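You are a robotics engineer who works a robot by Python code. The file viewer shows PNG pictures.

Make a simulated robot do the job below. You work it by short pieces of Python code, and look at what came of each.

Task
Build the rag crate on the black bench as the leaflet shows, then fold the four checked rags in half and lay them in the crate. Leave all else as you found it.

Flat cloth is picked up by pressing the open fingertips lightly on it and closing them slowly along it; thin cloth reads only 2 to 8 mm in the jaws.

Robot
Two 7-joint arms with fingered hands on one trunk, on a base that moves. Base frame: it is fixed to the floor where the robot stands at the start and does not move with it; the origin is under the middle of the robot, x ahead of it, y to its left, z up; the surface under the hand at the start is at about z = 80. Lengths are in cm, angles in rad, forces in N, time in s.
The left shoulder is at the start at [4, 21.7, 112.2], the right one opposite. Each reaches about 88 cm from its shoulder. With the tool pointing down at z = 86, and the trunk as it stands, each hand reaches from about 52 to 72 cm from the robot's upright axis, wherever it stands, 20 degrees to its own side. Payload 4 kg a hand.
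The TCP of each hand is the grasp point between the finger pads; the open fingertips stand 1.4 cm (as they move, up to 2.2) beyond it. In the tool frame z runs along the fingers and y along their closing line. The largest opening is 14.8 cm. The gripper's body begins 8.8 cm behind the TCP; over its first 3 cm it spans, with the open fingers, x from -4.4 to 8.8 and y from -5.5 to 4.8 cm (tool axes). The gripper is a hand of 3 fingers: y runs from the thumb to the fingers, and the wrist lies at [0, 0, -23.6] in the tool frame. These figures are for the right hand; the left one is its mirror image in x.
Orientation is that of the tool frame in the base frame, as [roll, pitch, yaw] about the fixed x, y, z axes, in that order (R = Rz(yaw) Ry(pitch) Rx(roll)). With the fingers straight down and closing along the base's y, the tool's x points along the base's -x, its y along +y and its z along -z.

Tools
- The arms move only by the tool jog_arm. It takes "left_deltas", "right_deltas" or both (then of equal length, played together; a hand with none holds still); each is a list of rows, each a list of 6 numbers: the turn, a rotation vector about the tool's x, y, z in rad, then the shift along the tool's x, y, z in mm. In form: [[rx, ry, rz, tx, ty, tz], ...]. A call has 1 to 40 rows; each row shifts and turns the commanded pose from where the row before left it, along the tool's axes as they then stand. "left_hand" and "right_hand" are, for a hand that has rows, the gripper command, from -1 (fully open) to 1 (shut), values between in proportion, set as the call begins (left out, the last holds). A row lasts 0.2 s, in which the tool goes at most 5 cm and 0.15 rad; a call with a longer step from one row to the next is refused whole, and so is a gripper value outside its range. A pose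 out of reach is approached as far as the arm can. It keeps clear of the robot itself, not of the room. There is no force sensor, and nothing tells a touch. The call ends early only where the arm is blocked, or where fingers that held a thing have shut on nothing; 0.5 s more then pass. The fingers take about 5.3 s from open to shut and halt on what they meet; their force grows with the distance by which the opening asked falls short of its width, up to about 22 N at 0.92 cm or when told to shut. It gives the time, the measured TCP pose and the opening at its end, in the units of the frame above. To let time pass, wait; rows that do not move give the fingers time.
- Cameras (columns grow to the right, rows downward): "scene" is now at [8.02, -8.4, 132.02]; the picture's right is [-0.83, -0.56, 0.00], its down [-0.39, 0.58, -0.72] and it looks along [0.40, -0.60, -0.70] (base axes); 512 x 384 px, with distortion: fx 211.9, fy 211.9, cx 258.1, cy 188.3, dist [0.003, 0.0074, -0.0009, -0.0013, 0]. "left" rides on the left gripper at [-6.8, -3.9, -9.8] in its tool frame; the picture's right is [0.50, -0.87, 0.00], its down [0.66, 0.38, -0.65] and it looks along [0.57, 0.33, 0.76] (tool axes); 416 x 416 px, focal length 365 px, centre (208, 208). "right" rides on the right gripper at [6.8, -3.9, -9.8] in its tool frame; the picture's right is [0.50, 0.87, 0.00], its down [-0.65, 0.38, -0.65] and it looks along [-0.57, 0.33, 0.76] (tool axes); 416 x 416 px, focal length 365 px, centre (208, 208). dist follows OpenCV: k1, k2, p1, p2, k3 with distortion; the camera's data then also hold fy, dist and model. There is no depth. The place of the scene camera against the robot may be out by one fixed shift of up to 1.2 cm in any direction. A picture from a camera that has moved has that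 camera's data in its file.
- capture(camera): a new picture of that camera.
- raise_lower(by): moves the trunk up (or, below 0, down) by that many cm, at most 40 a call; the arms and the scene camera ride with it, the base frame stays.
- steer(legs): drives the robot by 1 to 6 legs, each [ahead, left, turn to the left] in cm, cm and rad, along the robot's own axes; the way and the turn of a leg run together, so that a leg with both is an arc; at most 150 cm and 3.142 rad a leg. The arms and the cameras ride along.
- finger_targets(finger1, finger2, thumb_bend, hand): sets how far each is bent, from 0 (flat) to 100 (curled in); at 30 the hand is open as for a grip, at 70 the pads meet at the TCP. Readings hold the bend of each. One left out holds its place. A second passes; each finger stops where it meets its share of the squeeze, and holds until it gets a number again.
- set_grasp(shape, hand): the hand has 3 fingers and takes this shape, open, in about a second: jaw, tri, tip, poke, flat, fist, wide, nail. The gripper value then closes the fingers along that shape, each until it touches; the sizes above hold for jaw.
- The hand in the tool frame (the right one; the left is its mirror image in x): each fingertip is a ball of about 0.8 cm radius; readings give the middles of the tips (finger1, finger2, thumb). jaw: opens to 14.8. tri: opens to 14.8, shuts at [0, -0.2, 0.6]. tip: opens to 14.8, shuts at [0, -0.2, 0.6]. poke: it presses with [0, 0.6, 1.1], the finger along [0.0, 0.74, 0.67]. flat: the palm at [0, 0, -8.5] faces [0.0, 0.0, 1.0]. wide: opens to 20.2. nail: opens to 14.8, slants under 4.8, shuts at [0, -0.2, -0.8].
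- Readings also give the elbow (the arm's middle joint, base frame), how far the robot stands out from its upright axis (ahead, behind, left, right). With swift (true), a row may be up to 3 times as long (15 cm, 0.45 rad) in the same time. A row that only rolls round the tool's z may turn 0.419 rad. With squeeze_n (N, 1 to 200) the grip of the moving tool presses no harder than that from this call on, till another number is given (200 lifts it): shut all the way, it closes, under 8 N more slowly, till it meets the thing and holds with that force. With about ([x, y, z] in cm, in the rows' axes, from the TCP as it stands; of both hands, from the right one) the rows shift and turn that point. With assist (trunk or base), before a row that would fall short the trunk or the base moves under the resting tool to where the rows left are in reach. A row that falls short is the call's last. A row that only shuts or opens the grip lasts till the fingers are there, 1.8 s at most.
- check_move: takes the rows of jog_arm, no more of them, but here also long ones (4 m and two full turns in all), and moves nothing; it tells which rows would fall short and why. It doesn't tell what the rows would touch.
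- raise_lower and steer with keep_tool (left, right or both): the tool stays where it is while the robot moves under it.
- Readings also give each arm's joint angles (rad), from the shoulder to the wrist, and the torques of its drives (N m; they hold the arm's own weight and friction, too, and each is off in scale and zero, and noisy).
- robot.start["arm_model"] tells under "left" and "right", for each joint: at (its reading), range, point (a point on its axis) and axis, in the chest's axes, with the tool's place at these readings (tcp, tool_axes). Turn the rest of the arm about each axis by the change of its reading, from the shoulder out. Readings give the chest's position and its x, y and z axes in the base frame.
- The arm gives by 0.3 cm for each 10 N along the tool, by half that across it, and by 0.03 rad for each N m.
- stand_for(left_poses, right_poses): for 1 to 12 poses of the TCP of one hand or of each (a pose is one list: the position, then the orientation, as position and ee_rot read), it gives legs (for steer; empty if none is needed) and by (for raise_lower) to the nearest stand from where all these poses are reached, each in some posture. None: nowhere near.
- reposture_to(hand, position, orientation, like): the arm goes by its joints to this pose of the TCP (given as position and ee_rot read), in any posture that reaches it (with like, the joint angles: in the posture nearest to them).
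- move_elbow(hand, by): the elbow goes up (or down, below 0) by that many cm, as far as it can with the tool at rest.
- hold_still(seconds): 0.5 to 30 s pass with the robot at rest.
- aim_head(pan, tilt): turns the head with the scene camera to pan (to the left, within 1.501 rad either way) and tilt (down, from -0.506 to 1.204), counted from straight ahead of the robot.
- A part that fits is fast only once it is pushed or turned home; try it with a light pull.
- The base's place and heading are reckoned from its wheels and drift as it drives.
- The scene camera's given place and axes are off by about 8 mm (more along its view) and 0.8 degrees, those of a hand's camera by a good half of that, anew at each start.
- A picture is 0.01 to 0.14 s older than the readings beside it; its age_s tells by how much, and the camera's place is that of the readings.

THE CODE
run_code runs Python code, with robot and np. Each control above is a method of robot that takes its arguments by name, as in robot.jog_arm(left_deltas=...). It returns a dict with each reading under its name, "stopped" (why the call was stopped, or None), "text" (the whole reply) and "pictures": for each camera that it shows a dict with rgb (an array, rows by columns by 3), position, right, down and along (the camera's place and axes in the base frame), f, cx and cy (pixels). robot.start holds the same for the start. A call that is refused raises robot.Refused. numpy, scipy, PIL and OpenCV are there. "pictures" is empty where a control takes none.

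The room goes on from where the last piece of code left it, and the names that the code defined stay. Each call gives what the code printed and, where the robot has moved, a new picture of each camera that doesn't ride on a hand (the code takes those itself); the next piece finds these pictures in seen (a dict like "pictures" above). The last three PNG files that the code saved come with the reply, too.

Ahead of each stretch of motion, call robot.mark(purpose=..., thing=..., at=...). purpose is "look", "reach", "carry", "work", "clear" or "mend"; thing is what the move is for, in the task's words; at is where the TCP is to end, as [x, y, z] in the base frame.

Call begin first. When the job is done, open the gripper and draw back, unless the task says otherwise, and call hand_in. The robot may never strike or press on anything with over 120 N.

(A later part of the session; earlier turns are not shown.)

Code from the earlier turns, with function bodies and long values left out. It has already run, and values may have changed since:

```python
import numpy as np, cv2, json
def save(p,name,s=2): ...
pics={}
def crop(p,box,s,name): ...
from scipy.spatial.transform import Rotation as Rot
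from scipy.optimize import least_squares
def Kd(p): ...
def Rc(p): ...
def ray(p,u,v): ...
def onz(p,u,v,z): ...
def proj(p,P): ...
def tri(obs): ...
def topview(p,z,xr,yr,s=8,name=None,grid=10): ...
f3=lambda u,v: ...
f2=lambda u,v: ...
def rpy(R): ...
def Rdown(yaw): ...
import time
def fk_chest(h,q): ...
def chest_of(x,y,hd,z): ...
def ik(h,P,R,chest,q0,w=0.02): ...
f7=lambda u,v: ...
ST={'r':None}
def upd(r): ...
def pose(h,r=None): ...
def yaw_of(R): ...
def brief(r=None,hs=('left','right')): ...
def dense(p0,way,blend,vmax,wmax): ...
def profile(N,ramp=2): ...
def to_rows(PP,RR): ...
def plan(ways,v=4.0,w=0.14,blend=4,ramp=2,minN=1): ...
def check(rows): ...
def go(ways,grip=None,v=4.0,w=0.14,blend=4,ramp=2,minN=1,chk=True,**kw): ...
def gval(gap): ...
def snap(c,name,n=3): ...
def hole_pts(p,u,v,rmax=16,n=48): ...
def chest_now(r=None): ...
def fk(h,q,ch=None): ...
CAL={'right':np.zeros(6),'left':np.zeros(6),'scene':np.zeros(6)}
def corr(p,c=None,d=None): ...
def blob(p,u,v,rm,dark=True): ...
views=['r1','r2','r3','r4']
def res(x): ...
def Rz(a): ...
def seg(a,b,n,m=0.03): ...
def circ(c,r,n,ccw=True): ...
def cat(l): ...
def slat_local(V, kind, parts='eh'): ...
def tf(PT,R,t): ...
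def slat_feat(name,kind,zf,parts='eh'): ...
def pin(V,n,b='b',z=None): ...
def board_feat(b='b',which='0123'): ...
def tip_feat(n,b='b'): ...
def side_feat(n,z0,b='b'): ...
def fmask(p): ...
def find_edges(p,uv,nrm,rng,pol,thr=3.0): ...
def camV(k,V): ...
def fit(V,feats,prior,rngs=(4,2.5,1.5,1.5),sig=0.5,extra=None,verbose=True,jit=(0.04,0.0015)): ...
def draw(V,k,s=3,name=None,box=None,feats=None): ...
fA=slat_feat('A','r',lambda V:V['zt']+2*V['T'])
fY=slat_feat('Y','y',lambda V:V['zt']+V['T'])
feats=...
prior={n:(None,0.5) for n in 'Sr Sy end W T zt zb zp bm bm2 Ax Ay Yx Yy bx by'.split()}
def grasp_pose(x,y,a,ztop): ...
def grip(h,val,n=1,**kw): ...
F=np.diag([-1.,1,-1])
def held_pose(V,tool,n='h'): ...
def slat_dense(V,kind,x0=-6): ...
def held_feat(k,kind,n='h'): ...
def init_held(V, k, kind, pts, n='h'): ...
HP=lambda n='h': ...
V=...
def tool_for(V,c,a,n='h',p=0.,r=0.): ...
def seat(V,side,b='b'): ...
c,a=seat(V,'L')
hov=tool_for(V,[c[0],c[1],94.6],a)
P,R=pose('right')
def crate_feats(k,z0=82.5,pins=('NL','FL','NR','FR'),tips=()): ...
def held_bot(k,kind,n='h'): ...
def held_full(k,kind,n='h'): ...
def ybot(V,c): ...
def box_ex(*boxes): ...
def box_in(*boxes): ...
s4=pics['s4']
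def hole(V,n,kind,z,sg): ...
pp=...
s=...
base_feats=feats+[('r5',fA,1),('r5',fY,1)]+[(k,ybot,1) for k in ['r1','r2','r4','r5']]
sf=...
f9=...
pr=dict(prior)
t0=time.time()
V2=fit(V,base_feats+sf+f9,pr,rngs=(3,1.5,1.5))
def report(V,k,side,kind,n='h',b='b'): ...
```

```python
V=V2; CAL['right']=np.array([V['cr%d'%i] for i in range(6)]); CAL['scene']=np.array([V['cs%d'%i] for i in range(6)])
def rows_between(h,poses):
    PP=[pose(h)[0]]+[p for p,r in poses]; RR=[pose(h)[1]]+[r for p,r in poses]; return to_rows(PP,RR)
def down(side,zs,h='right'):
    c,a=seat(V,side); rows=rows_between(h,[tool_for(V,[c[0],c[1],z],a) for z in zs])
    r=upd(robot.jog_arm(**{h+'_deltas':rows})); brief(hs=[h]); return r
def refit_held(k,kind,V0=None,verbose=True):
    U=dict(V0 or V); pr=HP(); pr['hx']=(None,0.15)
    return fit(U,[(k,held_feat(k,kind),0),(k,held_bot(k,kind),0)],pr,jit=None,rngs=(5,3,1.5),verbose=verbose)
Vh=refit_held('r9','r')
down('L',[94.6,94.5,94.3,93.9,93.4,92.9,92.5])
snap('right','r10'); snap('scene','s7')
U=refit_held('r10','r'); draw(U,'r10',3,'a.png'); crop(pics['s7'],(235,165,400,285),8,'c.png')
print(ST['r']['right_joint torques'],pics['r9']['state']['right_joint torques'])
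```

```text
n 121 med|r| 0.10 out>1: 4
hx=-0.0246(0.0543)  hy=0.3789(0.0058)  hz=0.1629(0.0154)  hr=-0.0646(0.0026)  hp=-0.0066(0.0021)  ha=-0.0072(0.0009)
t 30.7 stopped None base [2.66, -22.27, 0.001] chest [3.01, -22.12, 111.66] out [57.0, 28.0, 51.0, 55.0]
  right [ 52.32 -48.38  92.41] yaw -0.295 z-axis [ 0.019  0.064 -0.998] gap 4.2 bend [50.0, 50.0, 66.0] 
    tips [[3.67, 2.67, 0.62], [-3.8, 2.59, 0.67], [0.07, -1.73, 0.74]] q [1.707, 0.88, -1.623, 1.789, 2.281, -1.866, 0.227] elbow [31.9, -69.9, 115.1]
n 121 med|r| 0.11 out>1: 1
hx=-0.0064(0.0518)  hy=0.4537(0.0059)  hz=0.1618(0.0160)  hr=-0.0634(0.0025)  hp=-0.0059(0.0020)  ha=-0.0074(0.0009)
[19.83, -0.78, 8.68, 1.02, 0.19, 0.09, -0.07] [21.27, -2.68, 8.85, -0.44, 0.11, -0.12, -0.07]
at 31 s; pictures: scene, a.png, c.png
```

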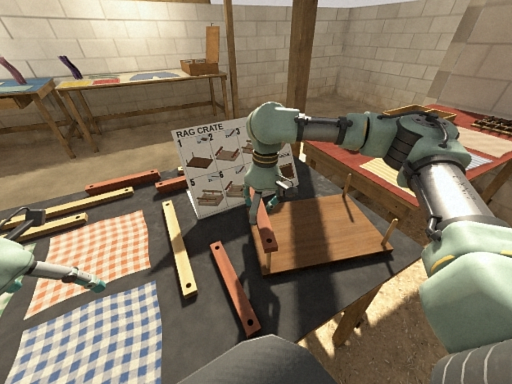

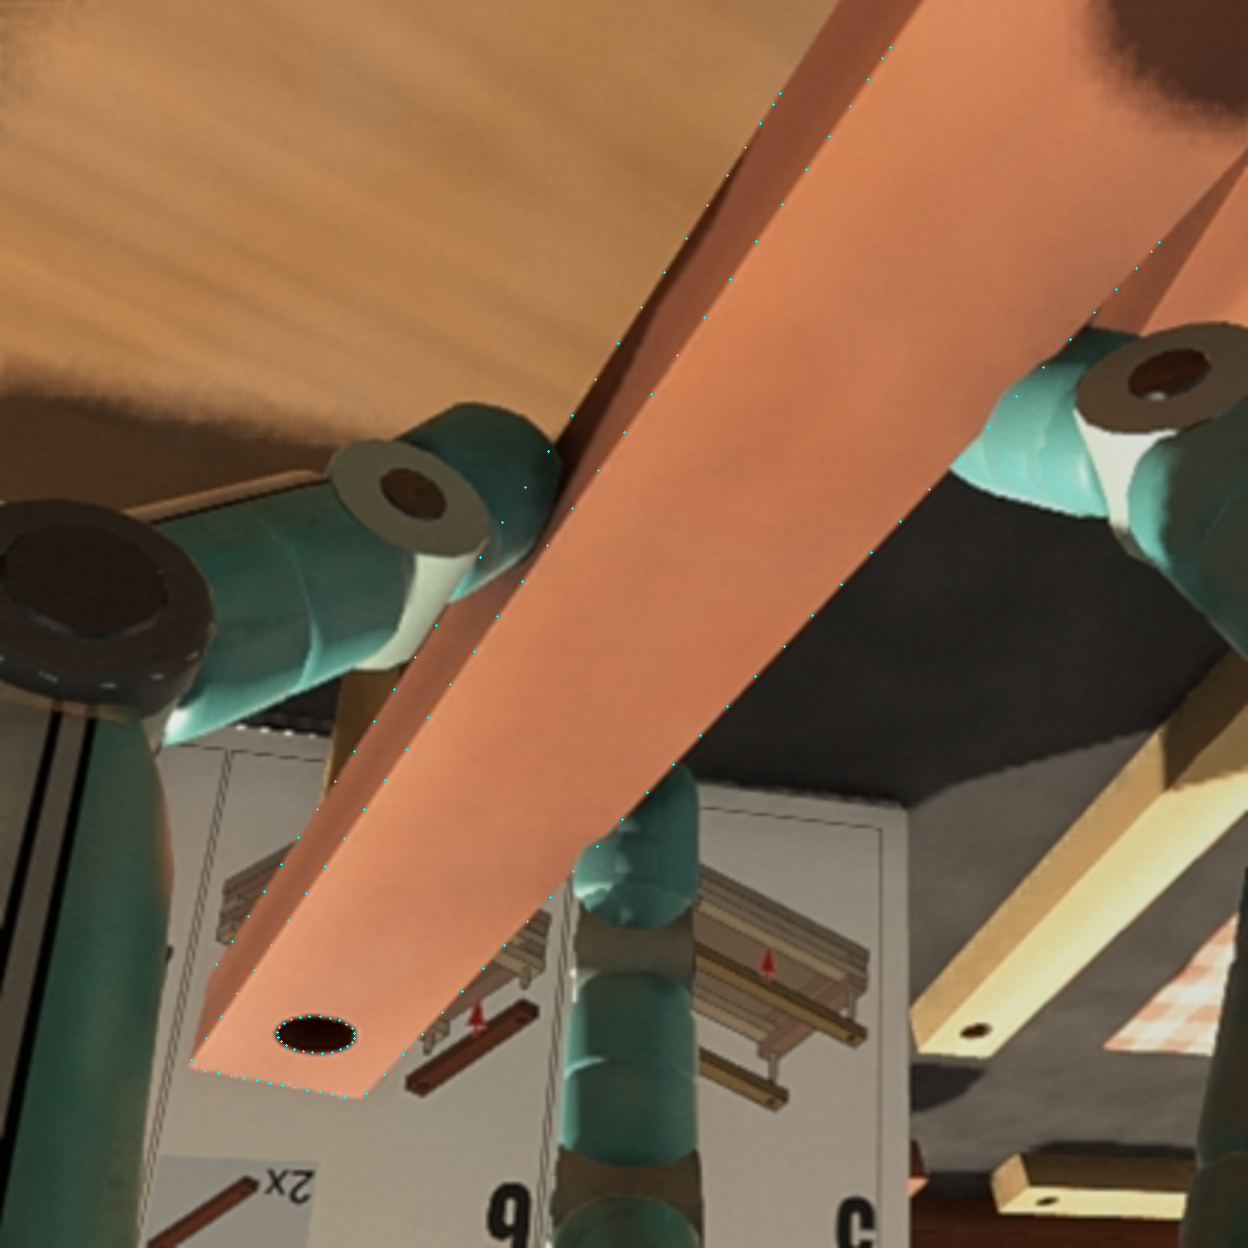

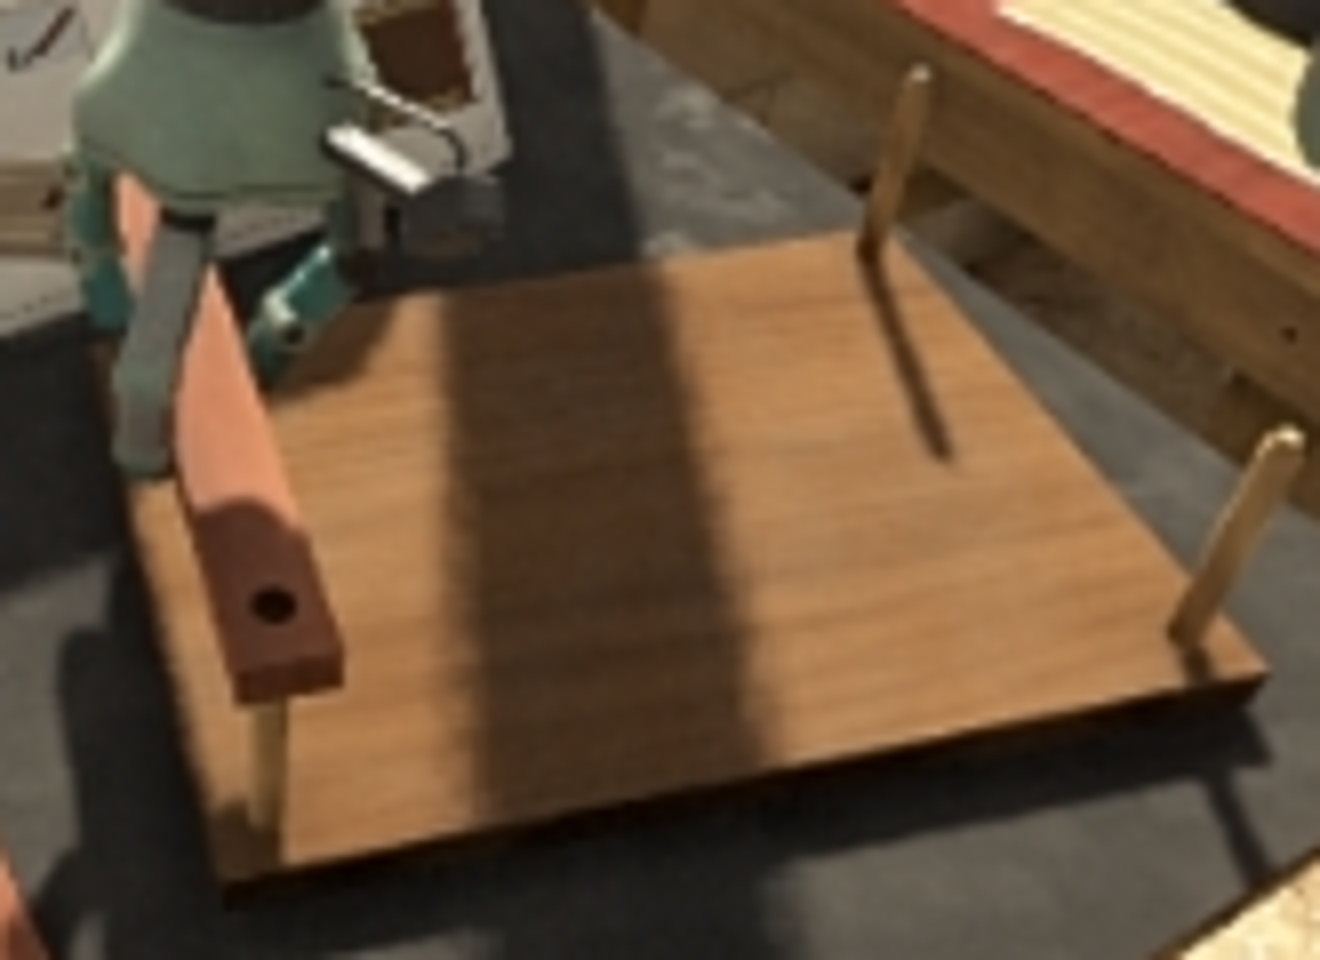

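```python
zs=[92.0,91.2,90.2,89.1,88.0,86.9,85.9,85.0,84.3,83.95,83.85]
down('L',zs)
snap('right','r11'); snap('scene','s8')
U=refit_held('r11','r'); draw(U,'r11',3,'a.png',feats=U['feats']+crate_feats('r11',84,tips=['FL'])); crop(pics['s8'],(235,165,400,285),8,'c.png')
print(ST['r']['right_joint torques'])
```

```text
t 33.0 stopped None base [2.66, -22.27, 0.001] chest [3.01, -22.12, 111.66] out [57.0, 28.0, 51.0, 55.0]
  right [ 52.3  -48.4   83.72] yaw -0.295 z-axis [ 0.014  0.069 -0.998] gap 4.17 bend [50.0, 50.0, 66.0] 
    tips [[3.67, 2.67, 0.62], [-3.8, 2.59, 0.67], [0.07, -1.73, 0.74]] q [1.504, 0.88, -1.611, 1.782, 2.063, -1.712, 0.152] elbow [32.1, -69.9, 109.9]
n 102 med|r| 0.10 out>1: 5
hx=-0.0609(0.0558)  hy=0.4410(0.0070)  hz=0.2122(0.0180)  hr=-0.0724(0.0032)  hp=-0.0048(0.0023)  ha=-0.0078(0.0010)
[17.72, 1.29, 7.4, 3.06, 0.87, 0.12, -0.09]
at 33 s; pictures: scene, a.png, c.png
```

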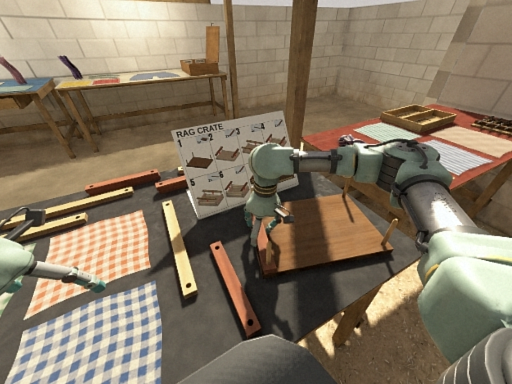

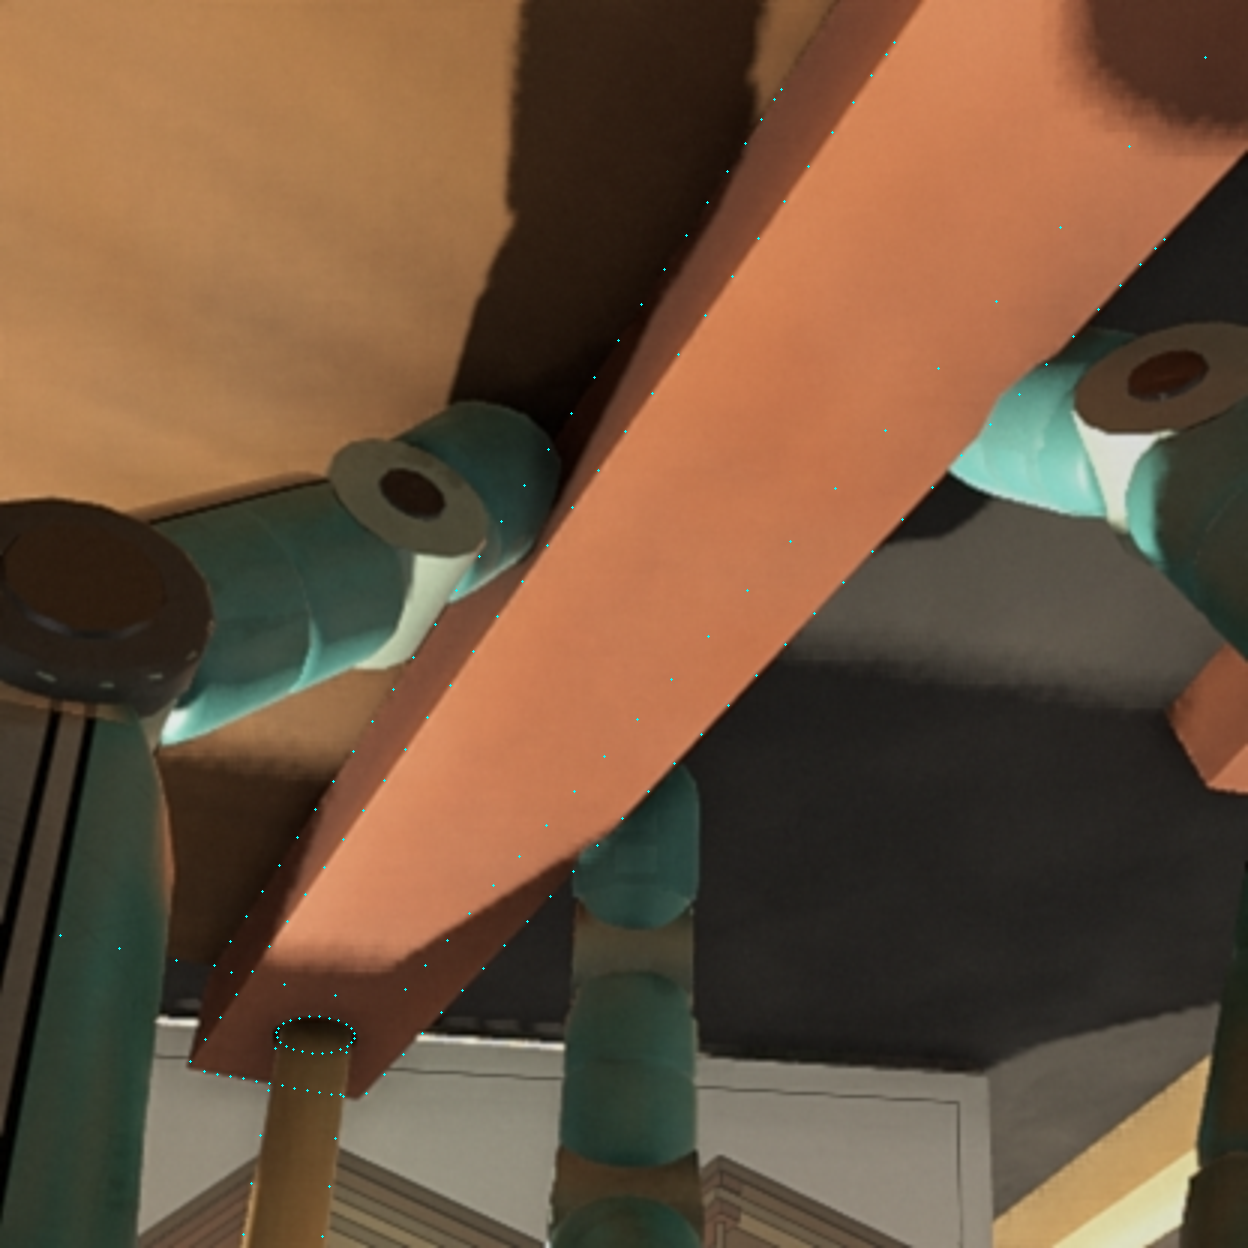

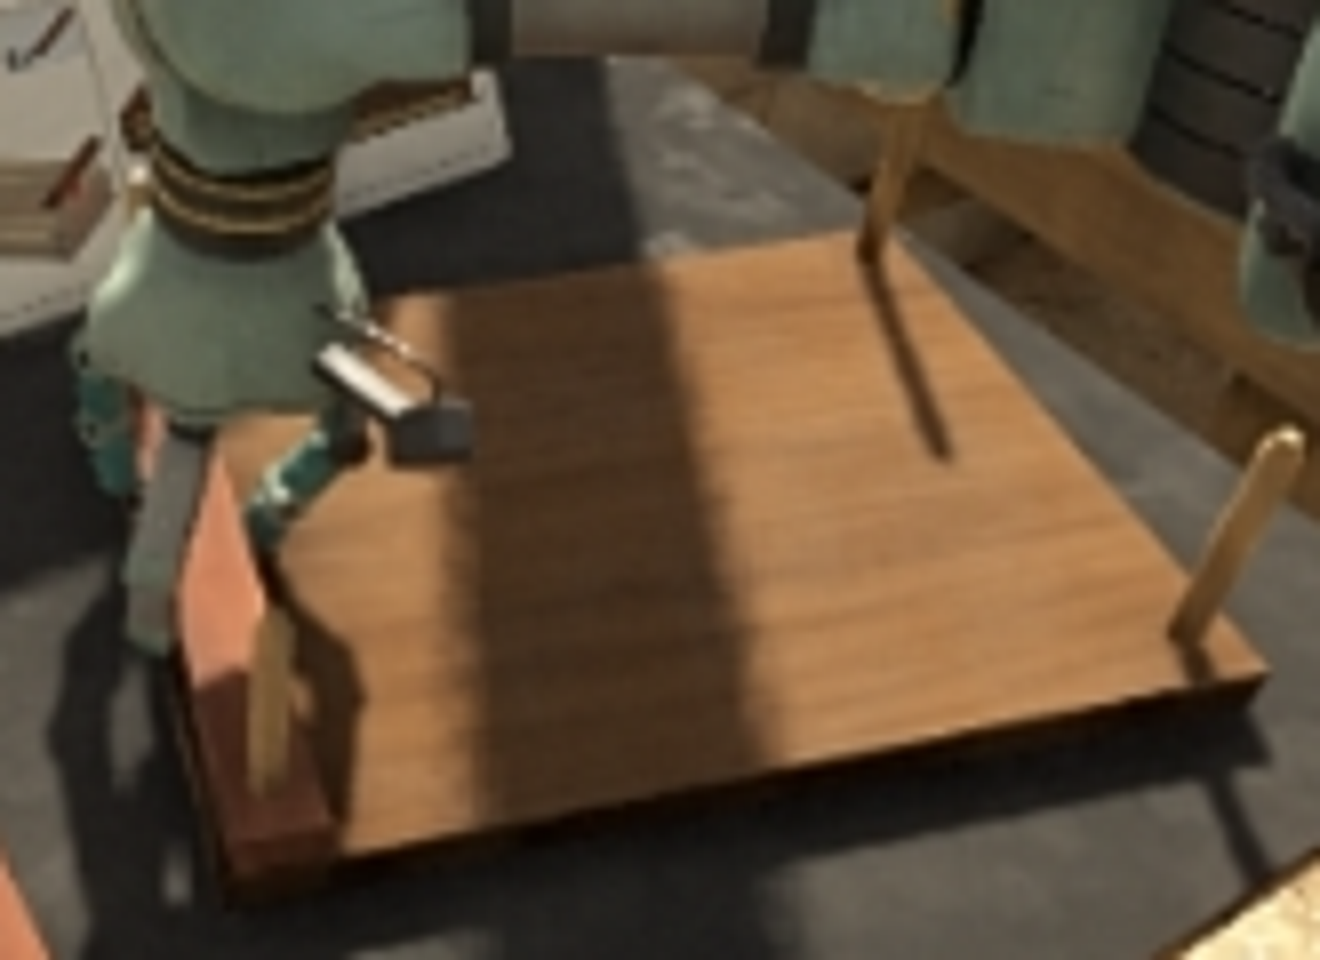

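```python
def locate(name,kind,zt,ks,x=None,sg=(0.7,0.05),filt=None,rngs=(5,3,1.5),freez=None):
    U=dict(V)
    if x is not None: U.update({name+'x':x[0],name+'y':x[1],name+'a':x[2]})
    U[name+'z']=zt; f=slat_feat(name,kind,lambda W:W[name+'z'])
    pr={name+'x':(None,sg[0]),name+'y':(None,sg[0]),name+'a':(None,sg[1])}
    if freez: pr[name+'z']=(None,freez)
    return fit(U,[(k,f,1,(filt or {}).get(k)) for k in ks],pr,rngs=rngs,jit=None)
U=locate('D','r',V['zt']+V['T'],['s8'],(43.9,-35.3,-0.03)); draw(U,'s8',8,'c.png',box=(190,230,290,350))
D=np.array([U['Dx'],U['Dy'],U['Da']])
def grasp_pose(x,y,a,ztop,off=0.2): return np.array([x,y,ztop])+Rz(a)@[0,off,0],Rdown(a)
robot.mark(purpose='clear',thing='red slat',at=[52.5,-47.7,89])
OPEN=gval(9.8)
grip('right',OPEN); brief(hs=['right'])
P,R=pose('right'); c,a=seat(V,'L'); g=grasp_pose(*D,V['zt']+V['T'])
robot.mark(purpose='reach',thing='red slat',at=[float(x) for x in g[0]])
go({'right':[(P+Rz(a)@[0,0.6,0.8],R),(P+Rz(a)@[0,0.8,7],Rdown(a)),([45.5,-36,92],Rdown(-0.1)),(g[0]+[0,0,6],g[1])]},v=3.5,w=0.1,blend=[0.4,3,3,0])
brief(hs=['right']); snap('right','r12'); snap('scene','s9')
U=locate('D','r',V['zt']+V['T'],['r12','s8'],D); draw(U,'r12',3,'a.png');
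```

```text
n 99 med|r| 0.10 out>1: 0
Dx=43.4691(0.0222)  Dy=-34.8989(0.0158)  Da=-0.0247(0.0019)
t 34.6 stopped None base [2.65, -22.27, 0.001] chest [2.91, -22.1, 111.67] out [58.0, 28.0, 51.0, 55.0]
  right [ 52.22 -48.57  83.71] yaw -0.295 z-axis [ 0.009  0.061 -0.998] gap 11.3 bend [41.0, 41.0, 39.0] 
    tips [[5.38, 3.03, 0.59], [-5.38, 3.16, 0.57], [0.0, -6.39, 0.51]] q [1.506, 0.878, -1.614, 1.778, 2.065, -1.721, 0.154] elbow [32.1, -69.9, 110.0]
t 37.8 stopped None base [2.66, -22.27, 0.001] chest [2.98, -22.04, 111.66] out [52.0, 28.0, 51.0, 46.0]
  right [ 43.45 -34.59  87.72] yaw -0.019 z-axis [-0.002  0.006 -1.   ] gap 9.73 bend [43.0, 43.0, 44.0] 
    tips [[4.99, 2.9, 0.61], [-5.06, 2.9, 0.58], [0.0, -5.71, 0.42]] q [1.66, 0.609, -1.693, 2.115, 2.142, -1.768, 0.499] elbow [38.1, -62.1, 114.2]
n 159 med|r| 0.19 out>1: 1
Dx=43.4259(0.0118)  Dy=-34.9401(0.0061)  Da=-0.0260(0.0009)
at 38 s; pictures: scene, c.png, a.png
```

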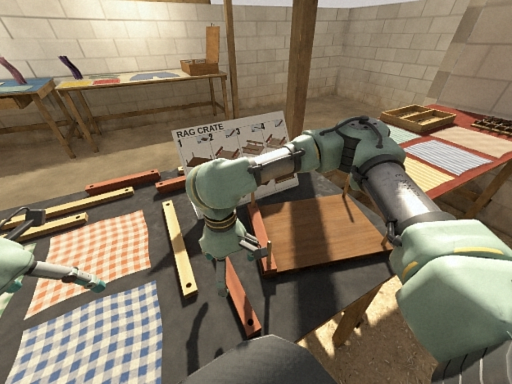

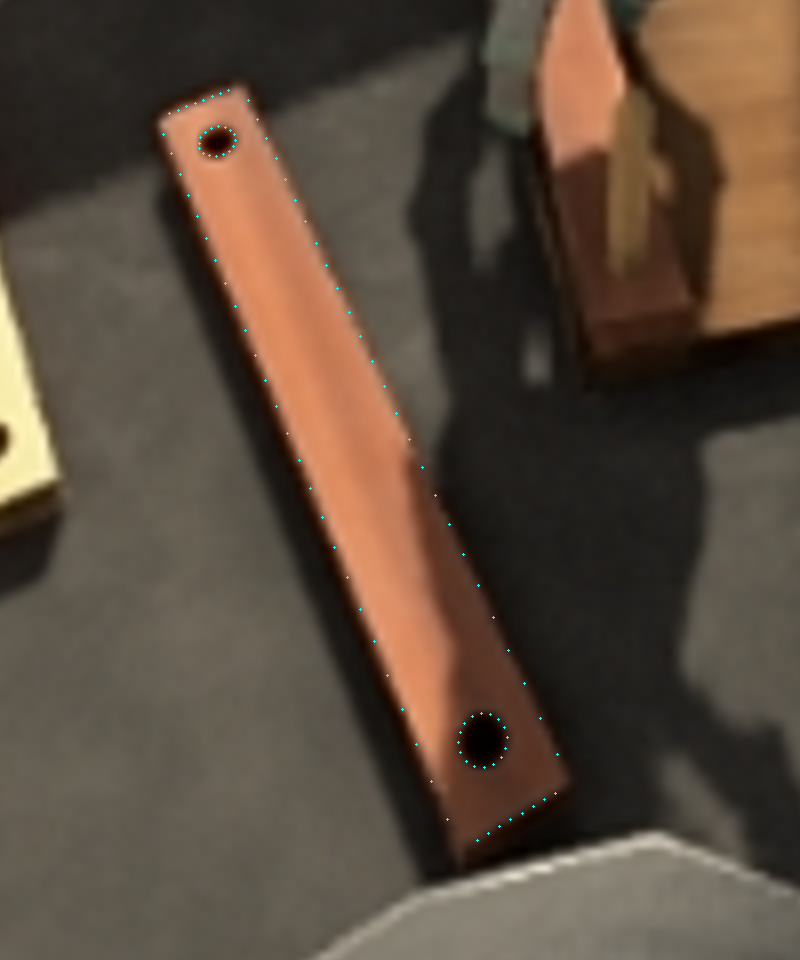

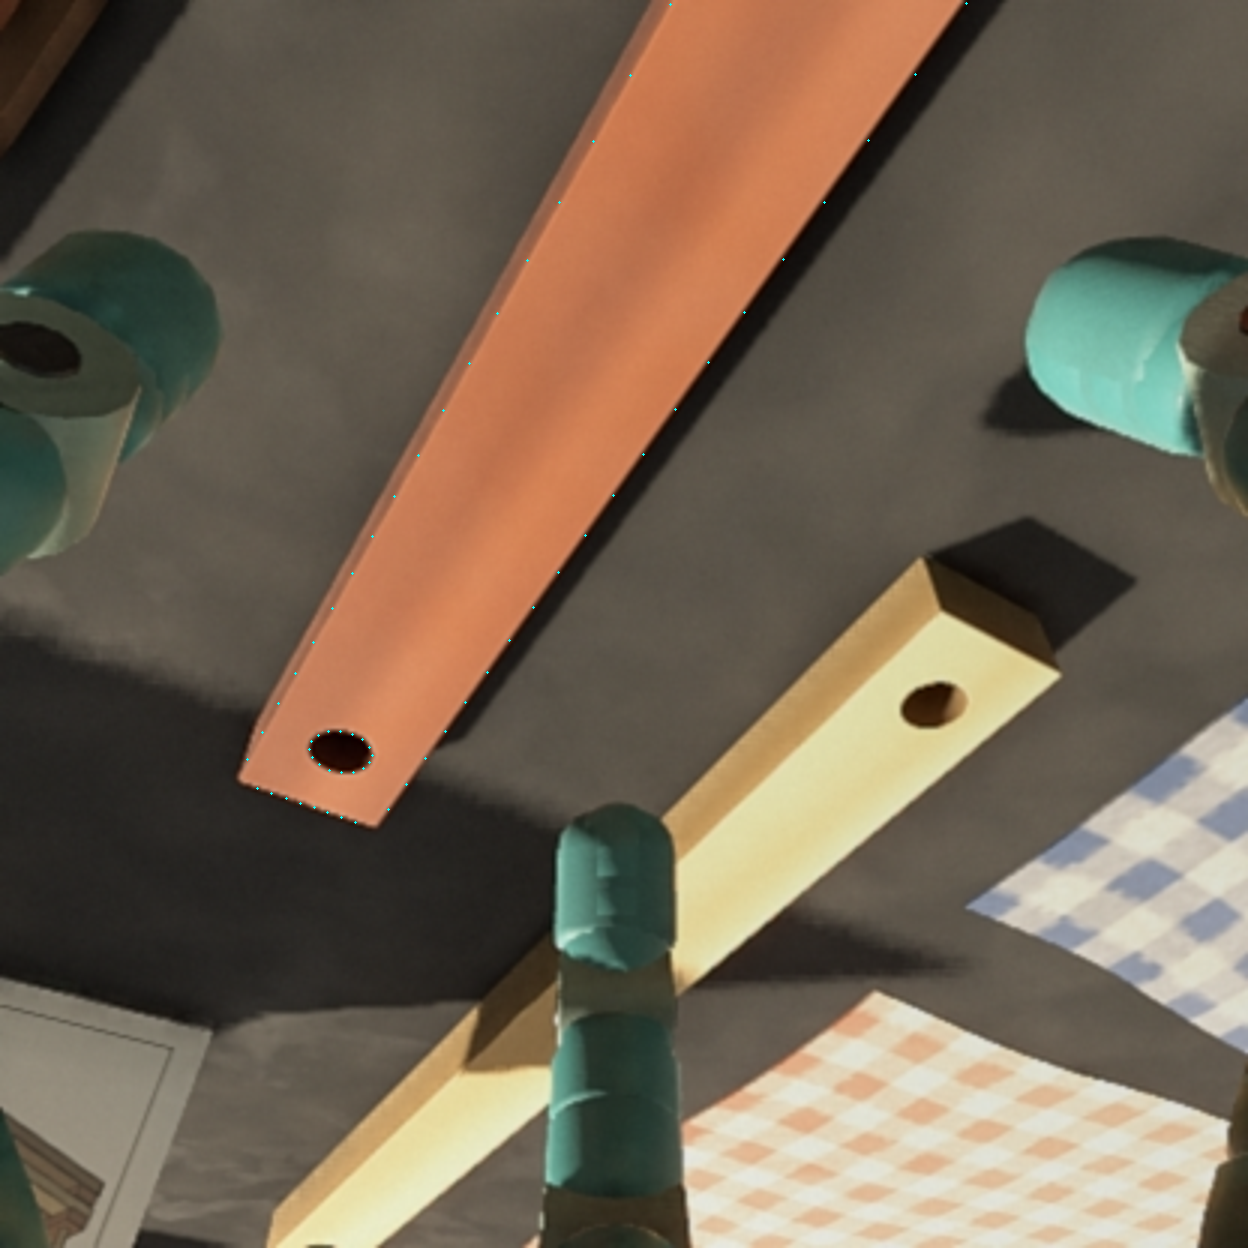

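```python
D=np.array([U['Dx'],U['Dy'],U['Da']])
g=grasp_pose(*D,V['zt']+V['T'],off=0.15)
go({'right':[g]},v=2.5); brief(hs=['right'])
upd(robot.finger_targets(finger1=53,finger2=53,thumb_bend=66,hand='right')); brief(hs=['right'])
snap('right','r13')
V.update(hx=0,hy=0.15,hz=0.1,hr=-0.02,hp=0,ha=0)
U=fit(V,[('r13',held_feat('r13','r'),1)],HP(),jit=None,rngs=(10,6,3,1.5)); draw(U,'r13',3,'a.png');
```

```text
t 39.3 stopped None base [2.66, -22.27, 0.001] chest [2.98, -22.04, 111.61] out [52.0, 28.0, 51.0, 47.0]
  right [ 43.45 -34.82  81.76] yaw -0.027 z-axis [ 0.002 -0.    -1.   ] gap 9.73 bend [43.0, 43.0, 44.0] 
    tips [[4.99, 2.9, 0.61], [-5.06, 2.9, 0.58], [0.0, -5.71, 0.42]] q [1.51, 0.607, -1.707, 2.1, 1.97, -1.742, 0.497] elbow [38.1, -62.1, 109.4]
t 40.6 stopped None base [2.66, -22.27, 0.001] chest [2.98, -22.06, 111.61] out [52.0, 28.0, 51.0, 47.0]
  right [ 43.45 -34.86  81.78] yaw -0.027 z-axis [ 0.003 -0.    -1.   ] gap 4.03 bend [51.0, 51.0, 66.0] 
    tips [[3.37, 2.5, 0.55], [-3.48, 2.49, 0.56], [0.04, -1.78, 0.77]] q [1.51, 0.609, -1.707, 2.101, 1.97, -1.742, 0.497] elbow [38.1, -62.1, 109.4]
n 95 med|r| 0.11 out>1: 1
hx=0.1178(0.0819)  hy=0.2528(0.0161)  hz=-0.1030(0.0415)  hr=-0.0163(0.0086)  hp=-0.0031(0.0023)  ha=-0.0077(0.0011)
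at 41 s; pictures: scene, a.png
```

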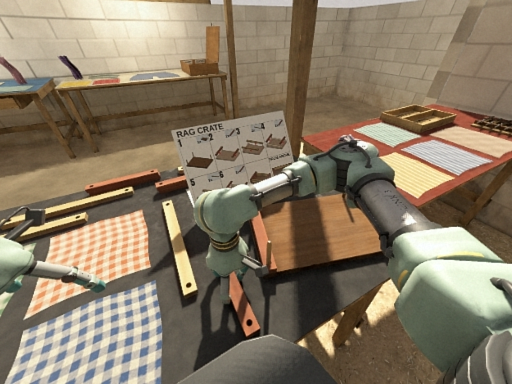

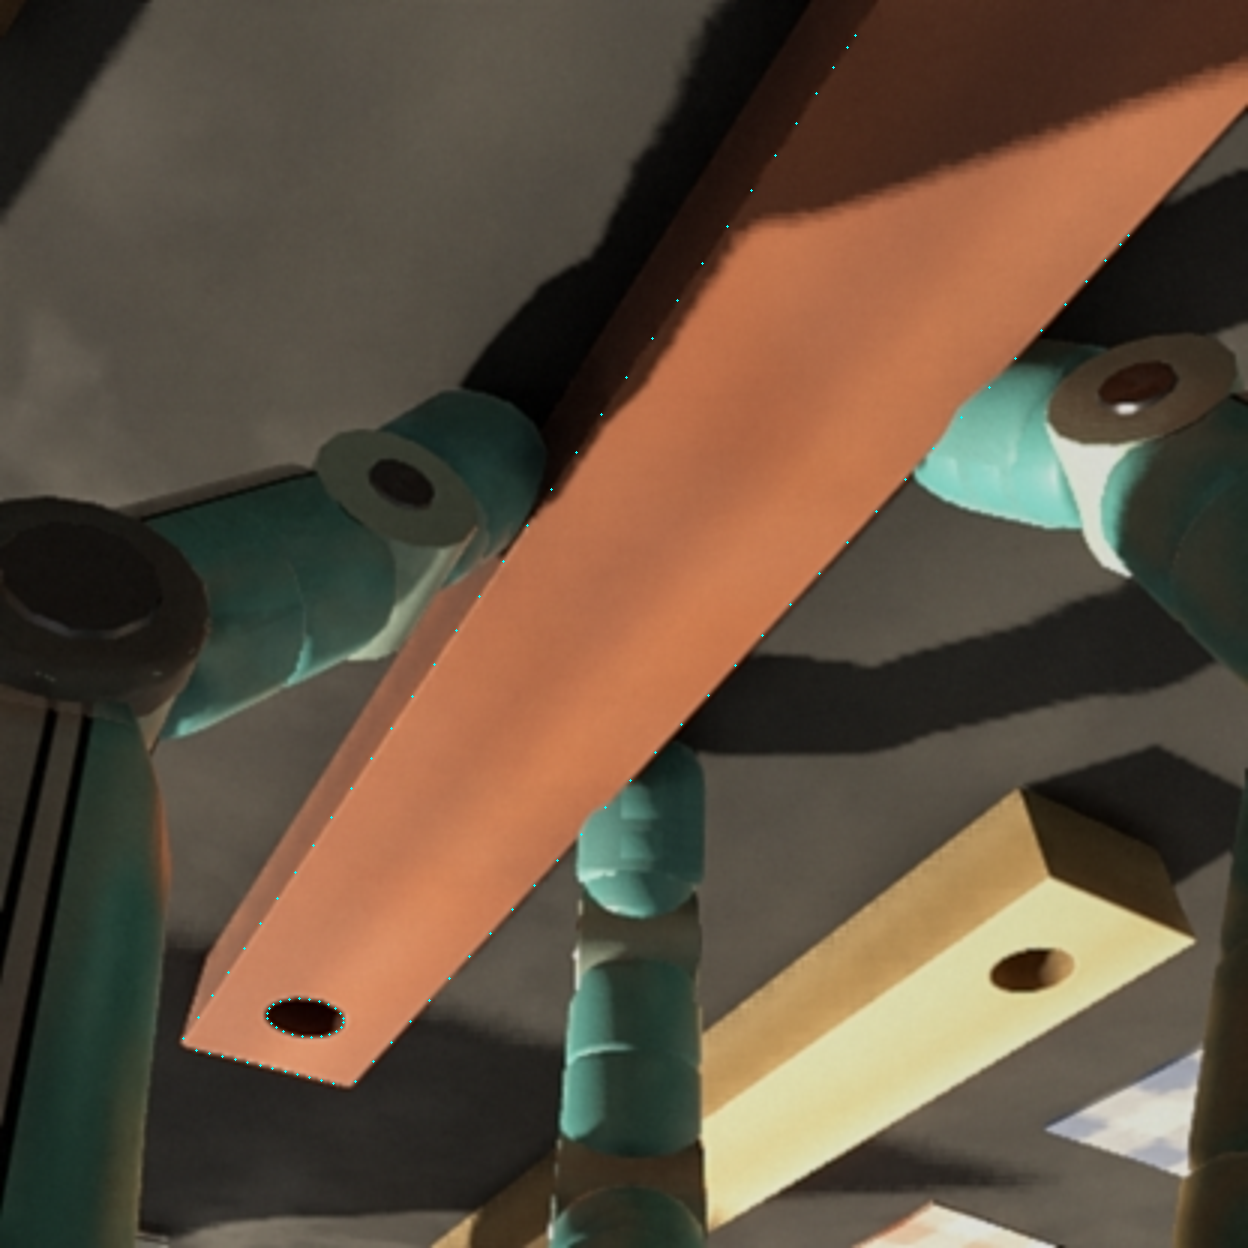

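```python
def setheld(U):
    for n in 'xyzrpa': V['h'+n]=U['h'+n]
U['hx']=0.03; U['hz']=-0.05; setheld(U)
c,a=seat(V,'R'); hov=tool_for(V,[c[0],c[1],94.7],a)
P,R=pose('right')
robot.mark(purpose='carry',thing='red slat',at=[float(x) for x in tool_for(V,[c[0],c[1],83.8],a)[0]])
go({'right':[(P+[0,0,5],R),(P+[0,0,15.2],R),(hov[0]+[0,0,2.2],hov[1]),hov]},v=4.0,w=0.1,blend=[3,4,2,0])
brief(hs=['right'])
snap('right','r14'); save(snap('scene','s10'),'c.png',3)
U=refit_held('r14','r'); draw(U,'r14',3,'a.png',feats=U['feats']+crate_feats('r14'));
report(U,'r14','R','r')
```

```text
t 44.8 stopped None base [2.66, -22.27, 0.001] chest [2.9, -22.22, 111.57] out [52.0, 28.0, 51.0, 65.0]
  right [ 42.14 -80.81  94.64] yaw -0.294 z-axis [-0.002  0.017 -1.   ] gap 3.92 bend [52.0, 52.0, 66.0] 
    tips [[3.37, 2.5, 0.55], [-3.41, 2.51, 0.72], [0.03, -1.71, 0.74]] q [1.787, 1.435, -1.599, 1.485, 2.37, -2.19, -0.452] elbow [14.3, -79.5, 113.3]
n 121 med|r| 0.09 out>1: 1
hx=0.1010(0.0502)  hy=0.3668(0.0060)  hz=-0.1151(0.0168)  hr=-0.0469(0.0026)  hp=0.0001(0.0020)  ha=-0.0035(0.0009)
NR hole(bottom)-tip along,left,up [ 0.036 -0.039  0.662]
FR hole(bottom)-tip along,left,up [0.035 0.03  0.505]
slat rpy [-0.031  0.007  0.003]
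at 45 s; pictures: scene, c.png, a.png
```

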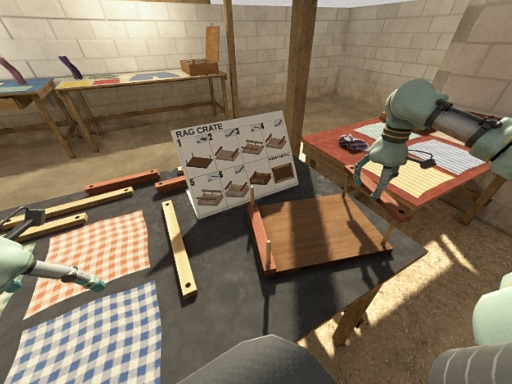

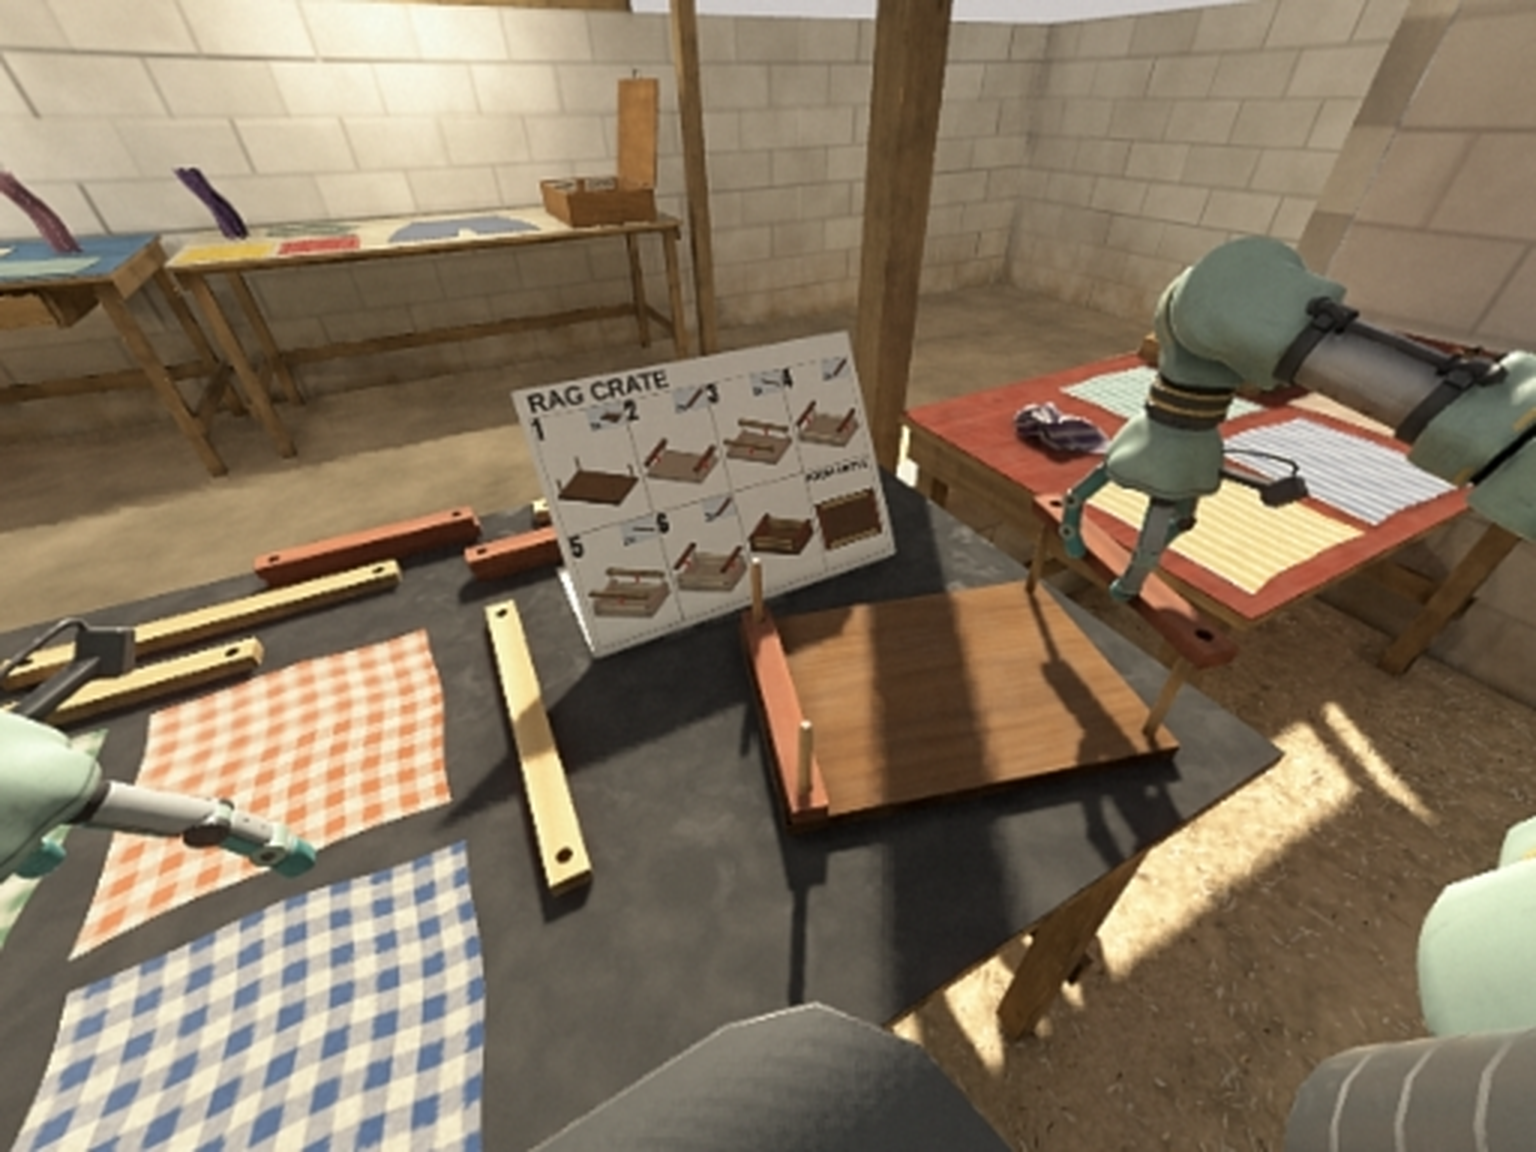

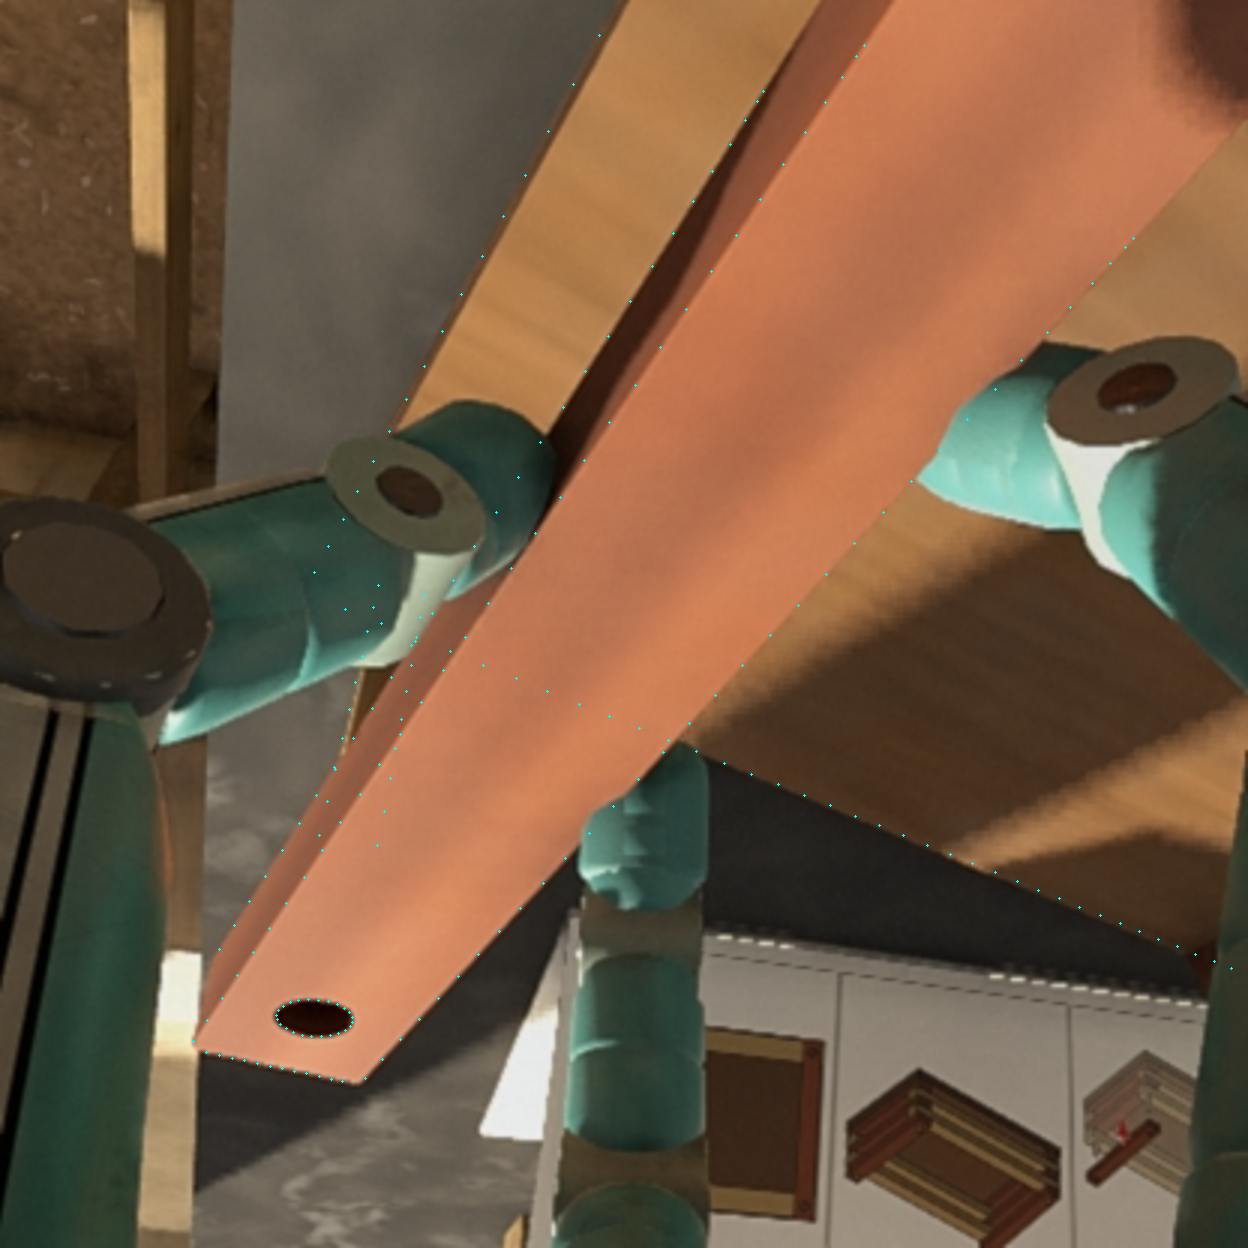

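```python
def align(kh,kind,side,fs,bs=(0.1,0.003),hx=None,rngs=(3,1.5,1.5),U0=None):
    U=dict(U0 or V); pr=HP(); pr['hx']=hx or (None,0.1)
    pr.update(bx=(None,bs[0]),by=(None,bs[0]),ba=(None,bs[1]))
    U=fit(U,[(kh,held_feat(kh,kind),0),(kh,held_bot(kh,kind),0)]+fs,pr,rngs=rngs,jit=(0.06,0.002)); report(U,kh,side,kind); return U
fs=[('r14',board_feat(which='0'),1,box_in((135,0,215,135))),('r14',board_feat(which='1'),1,box_in((240,240,395,330))),
    ('s10',board_feat(),1,box_ex((235,150,280,280))),('s10',side_feat('NR',82.5),0,box_ex((385,200,420,224))),('s10',side_feat('NL',85),0),('s10',side_feat('FL',85),0),('s10',held_full('r14','r',),0,box_in((380,195,420,225),(340,158,356,175)))]
U2=align('r14','r','R',fs,hx=(0.03,0.08),U0=U); draw(U2,'s10',8,'c.png',box=(235,150,420,285));
```

```text
n 359 med|r| 0.10 out>1: 1
hx=0.0448(0.0468)  hy=0.3024(0.0474)  hz=-0.0089(0.0361)  hr=-0.0486(0.0031)  hp=0.0041(0.0017)  ha=0.0007(0.0016)  bx=47.3534(0.0546)  by=-64.1877(0.0506)  ba=-0.3017(0.0015)
NR hole(bottom)-tip along,left,up [-0.014 -0.274  0.811]
FR hole(bottom)-tip along,left,up [-0.016 -0.08   0.567]
slat rpy [-0.033  0.011  0.009]
at 45 s; pictures: c.png
```

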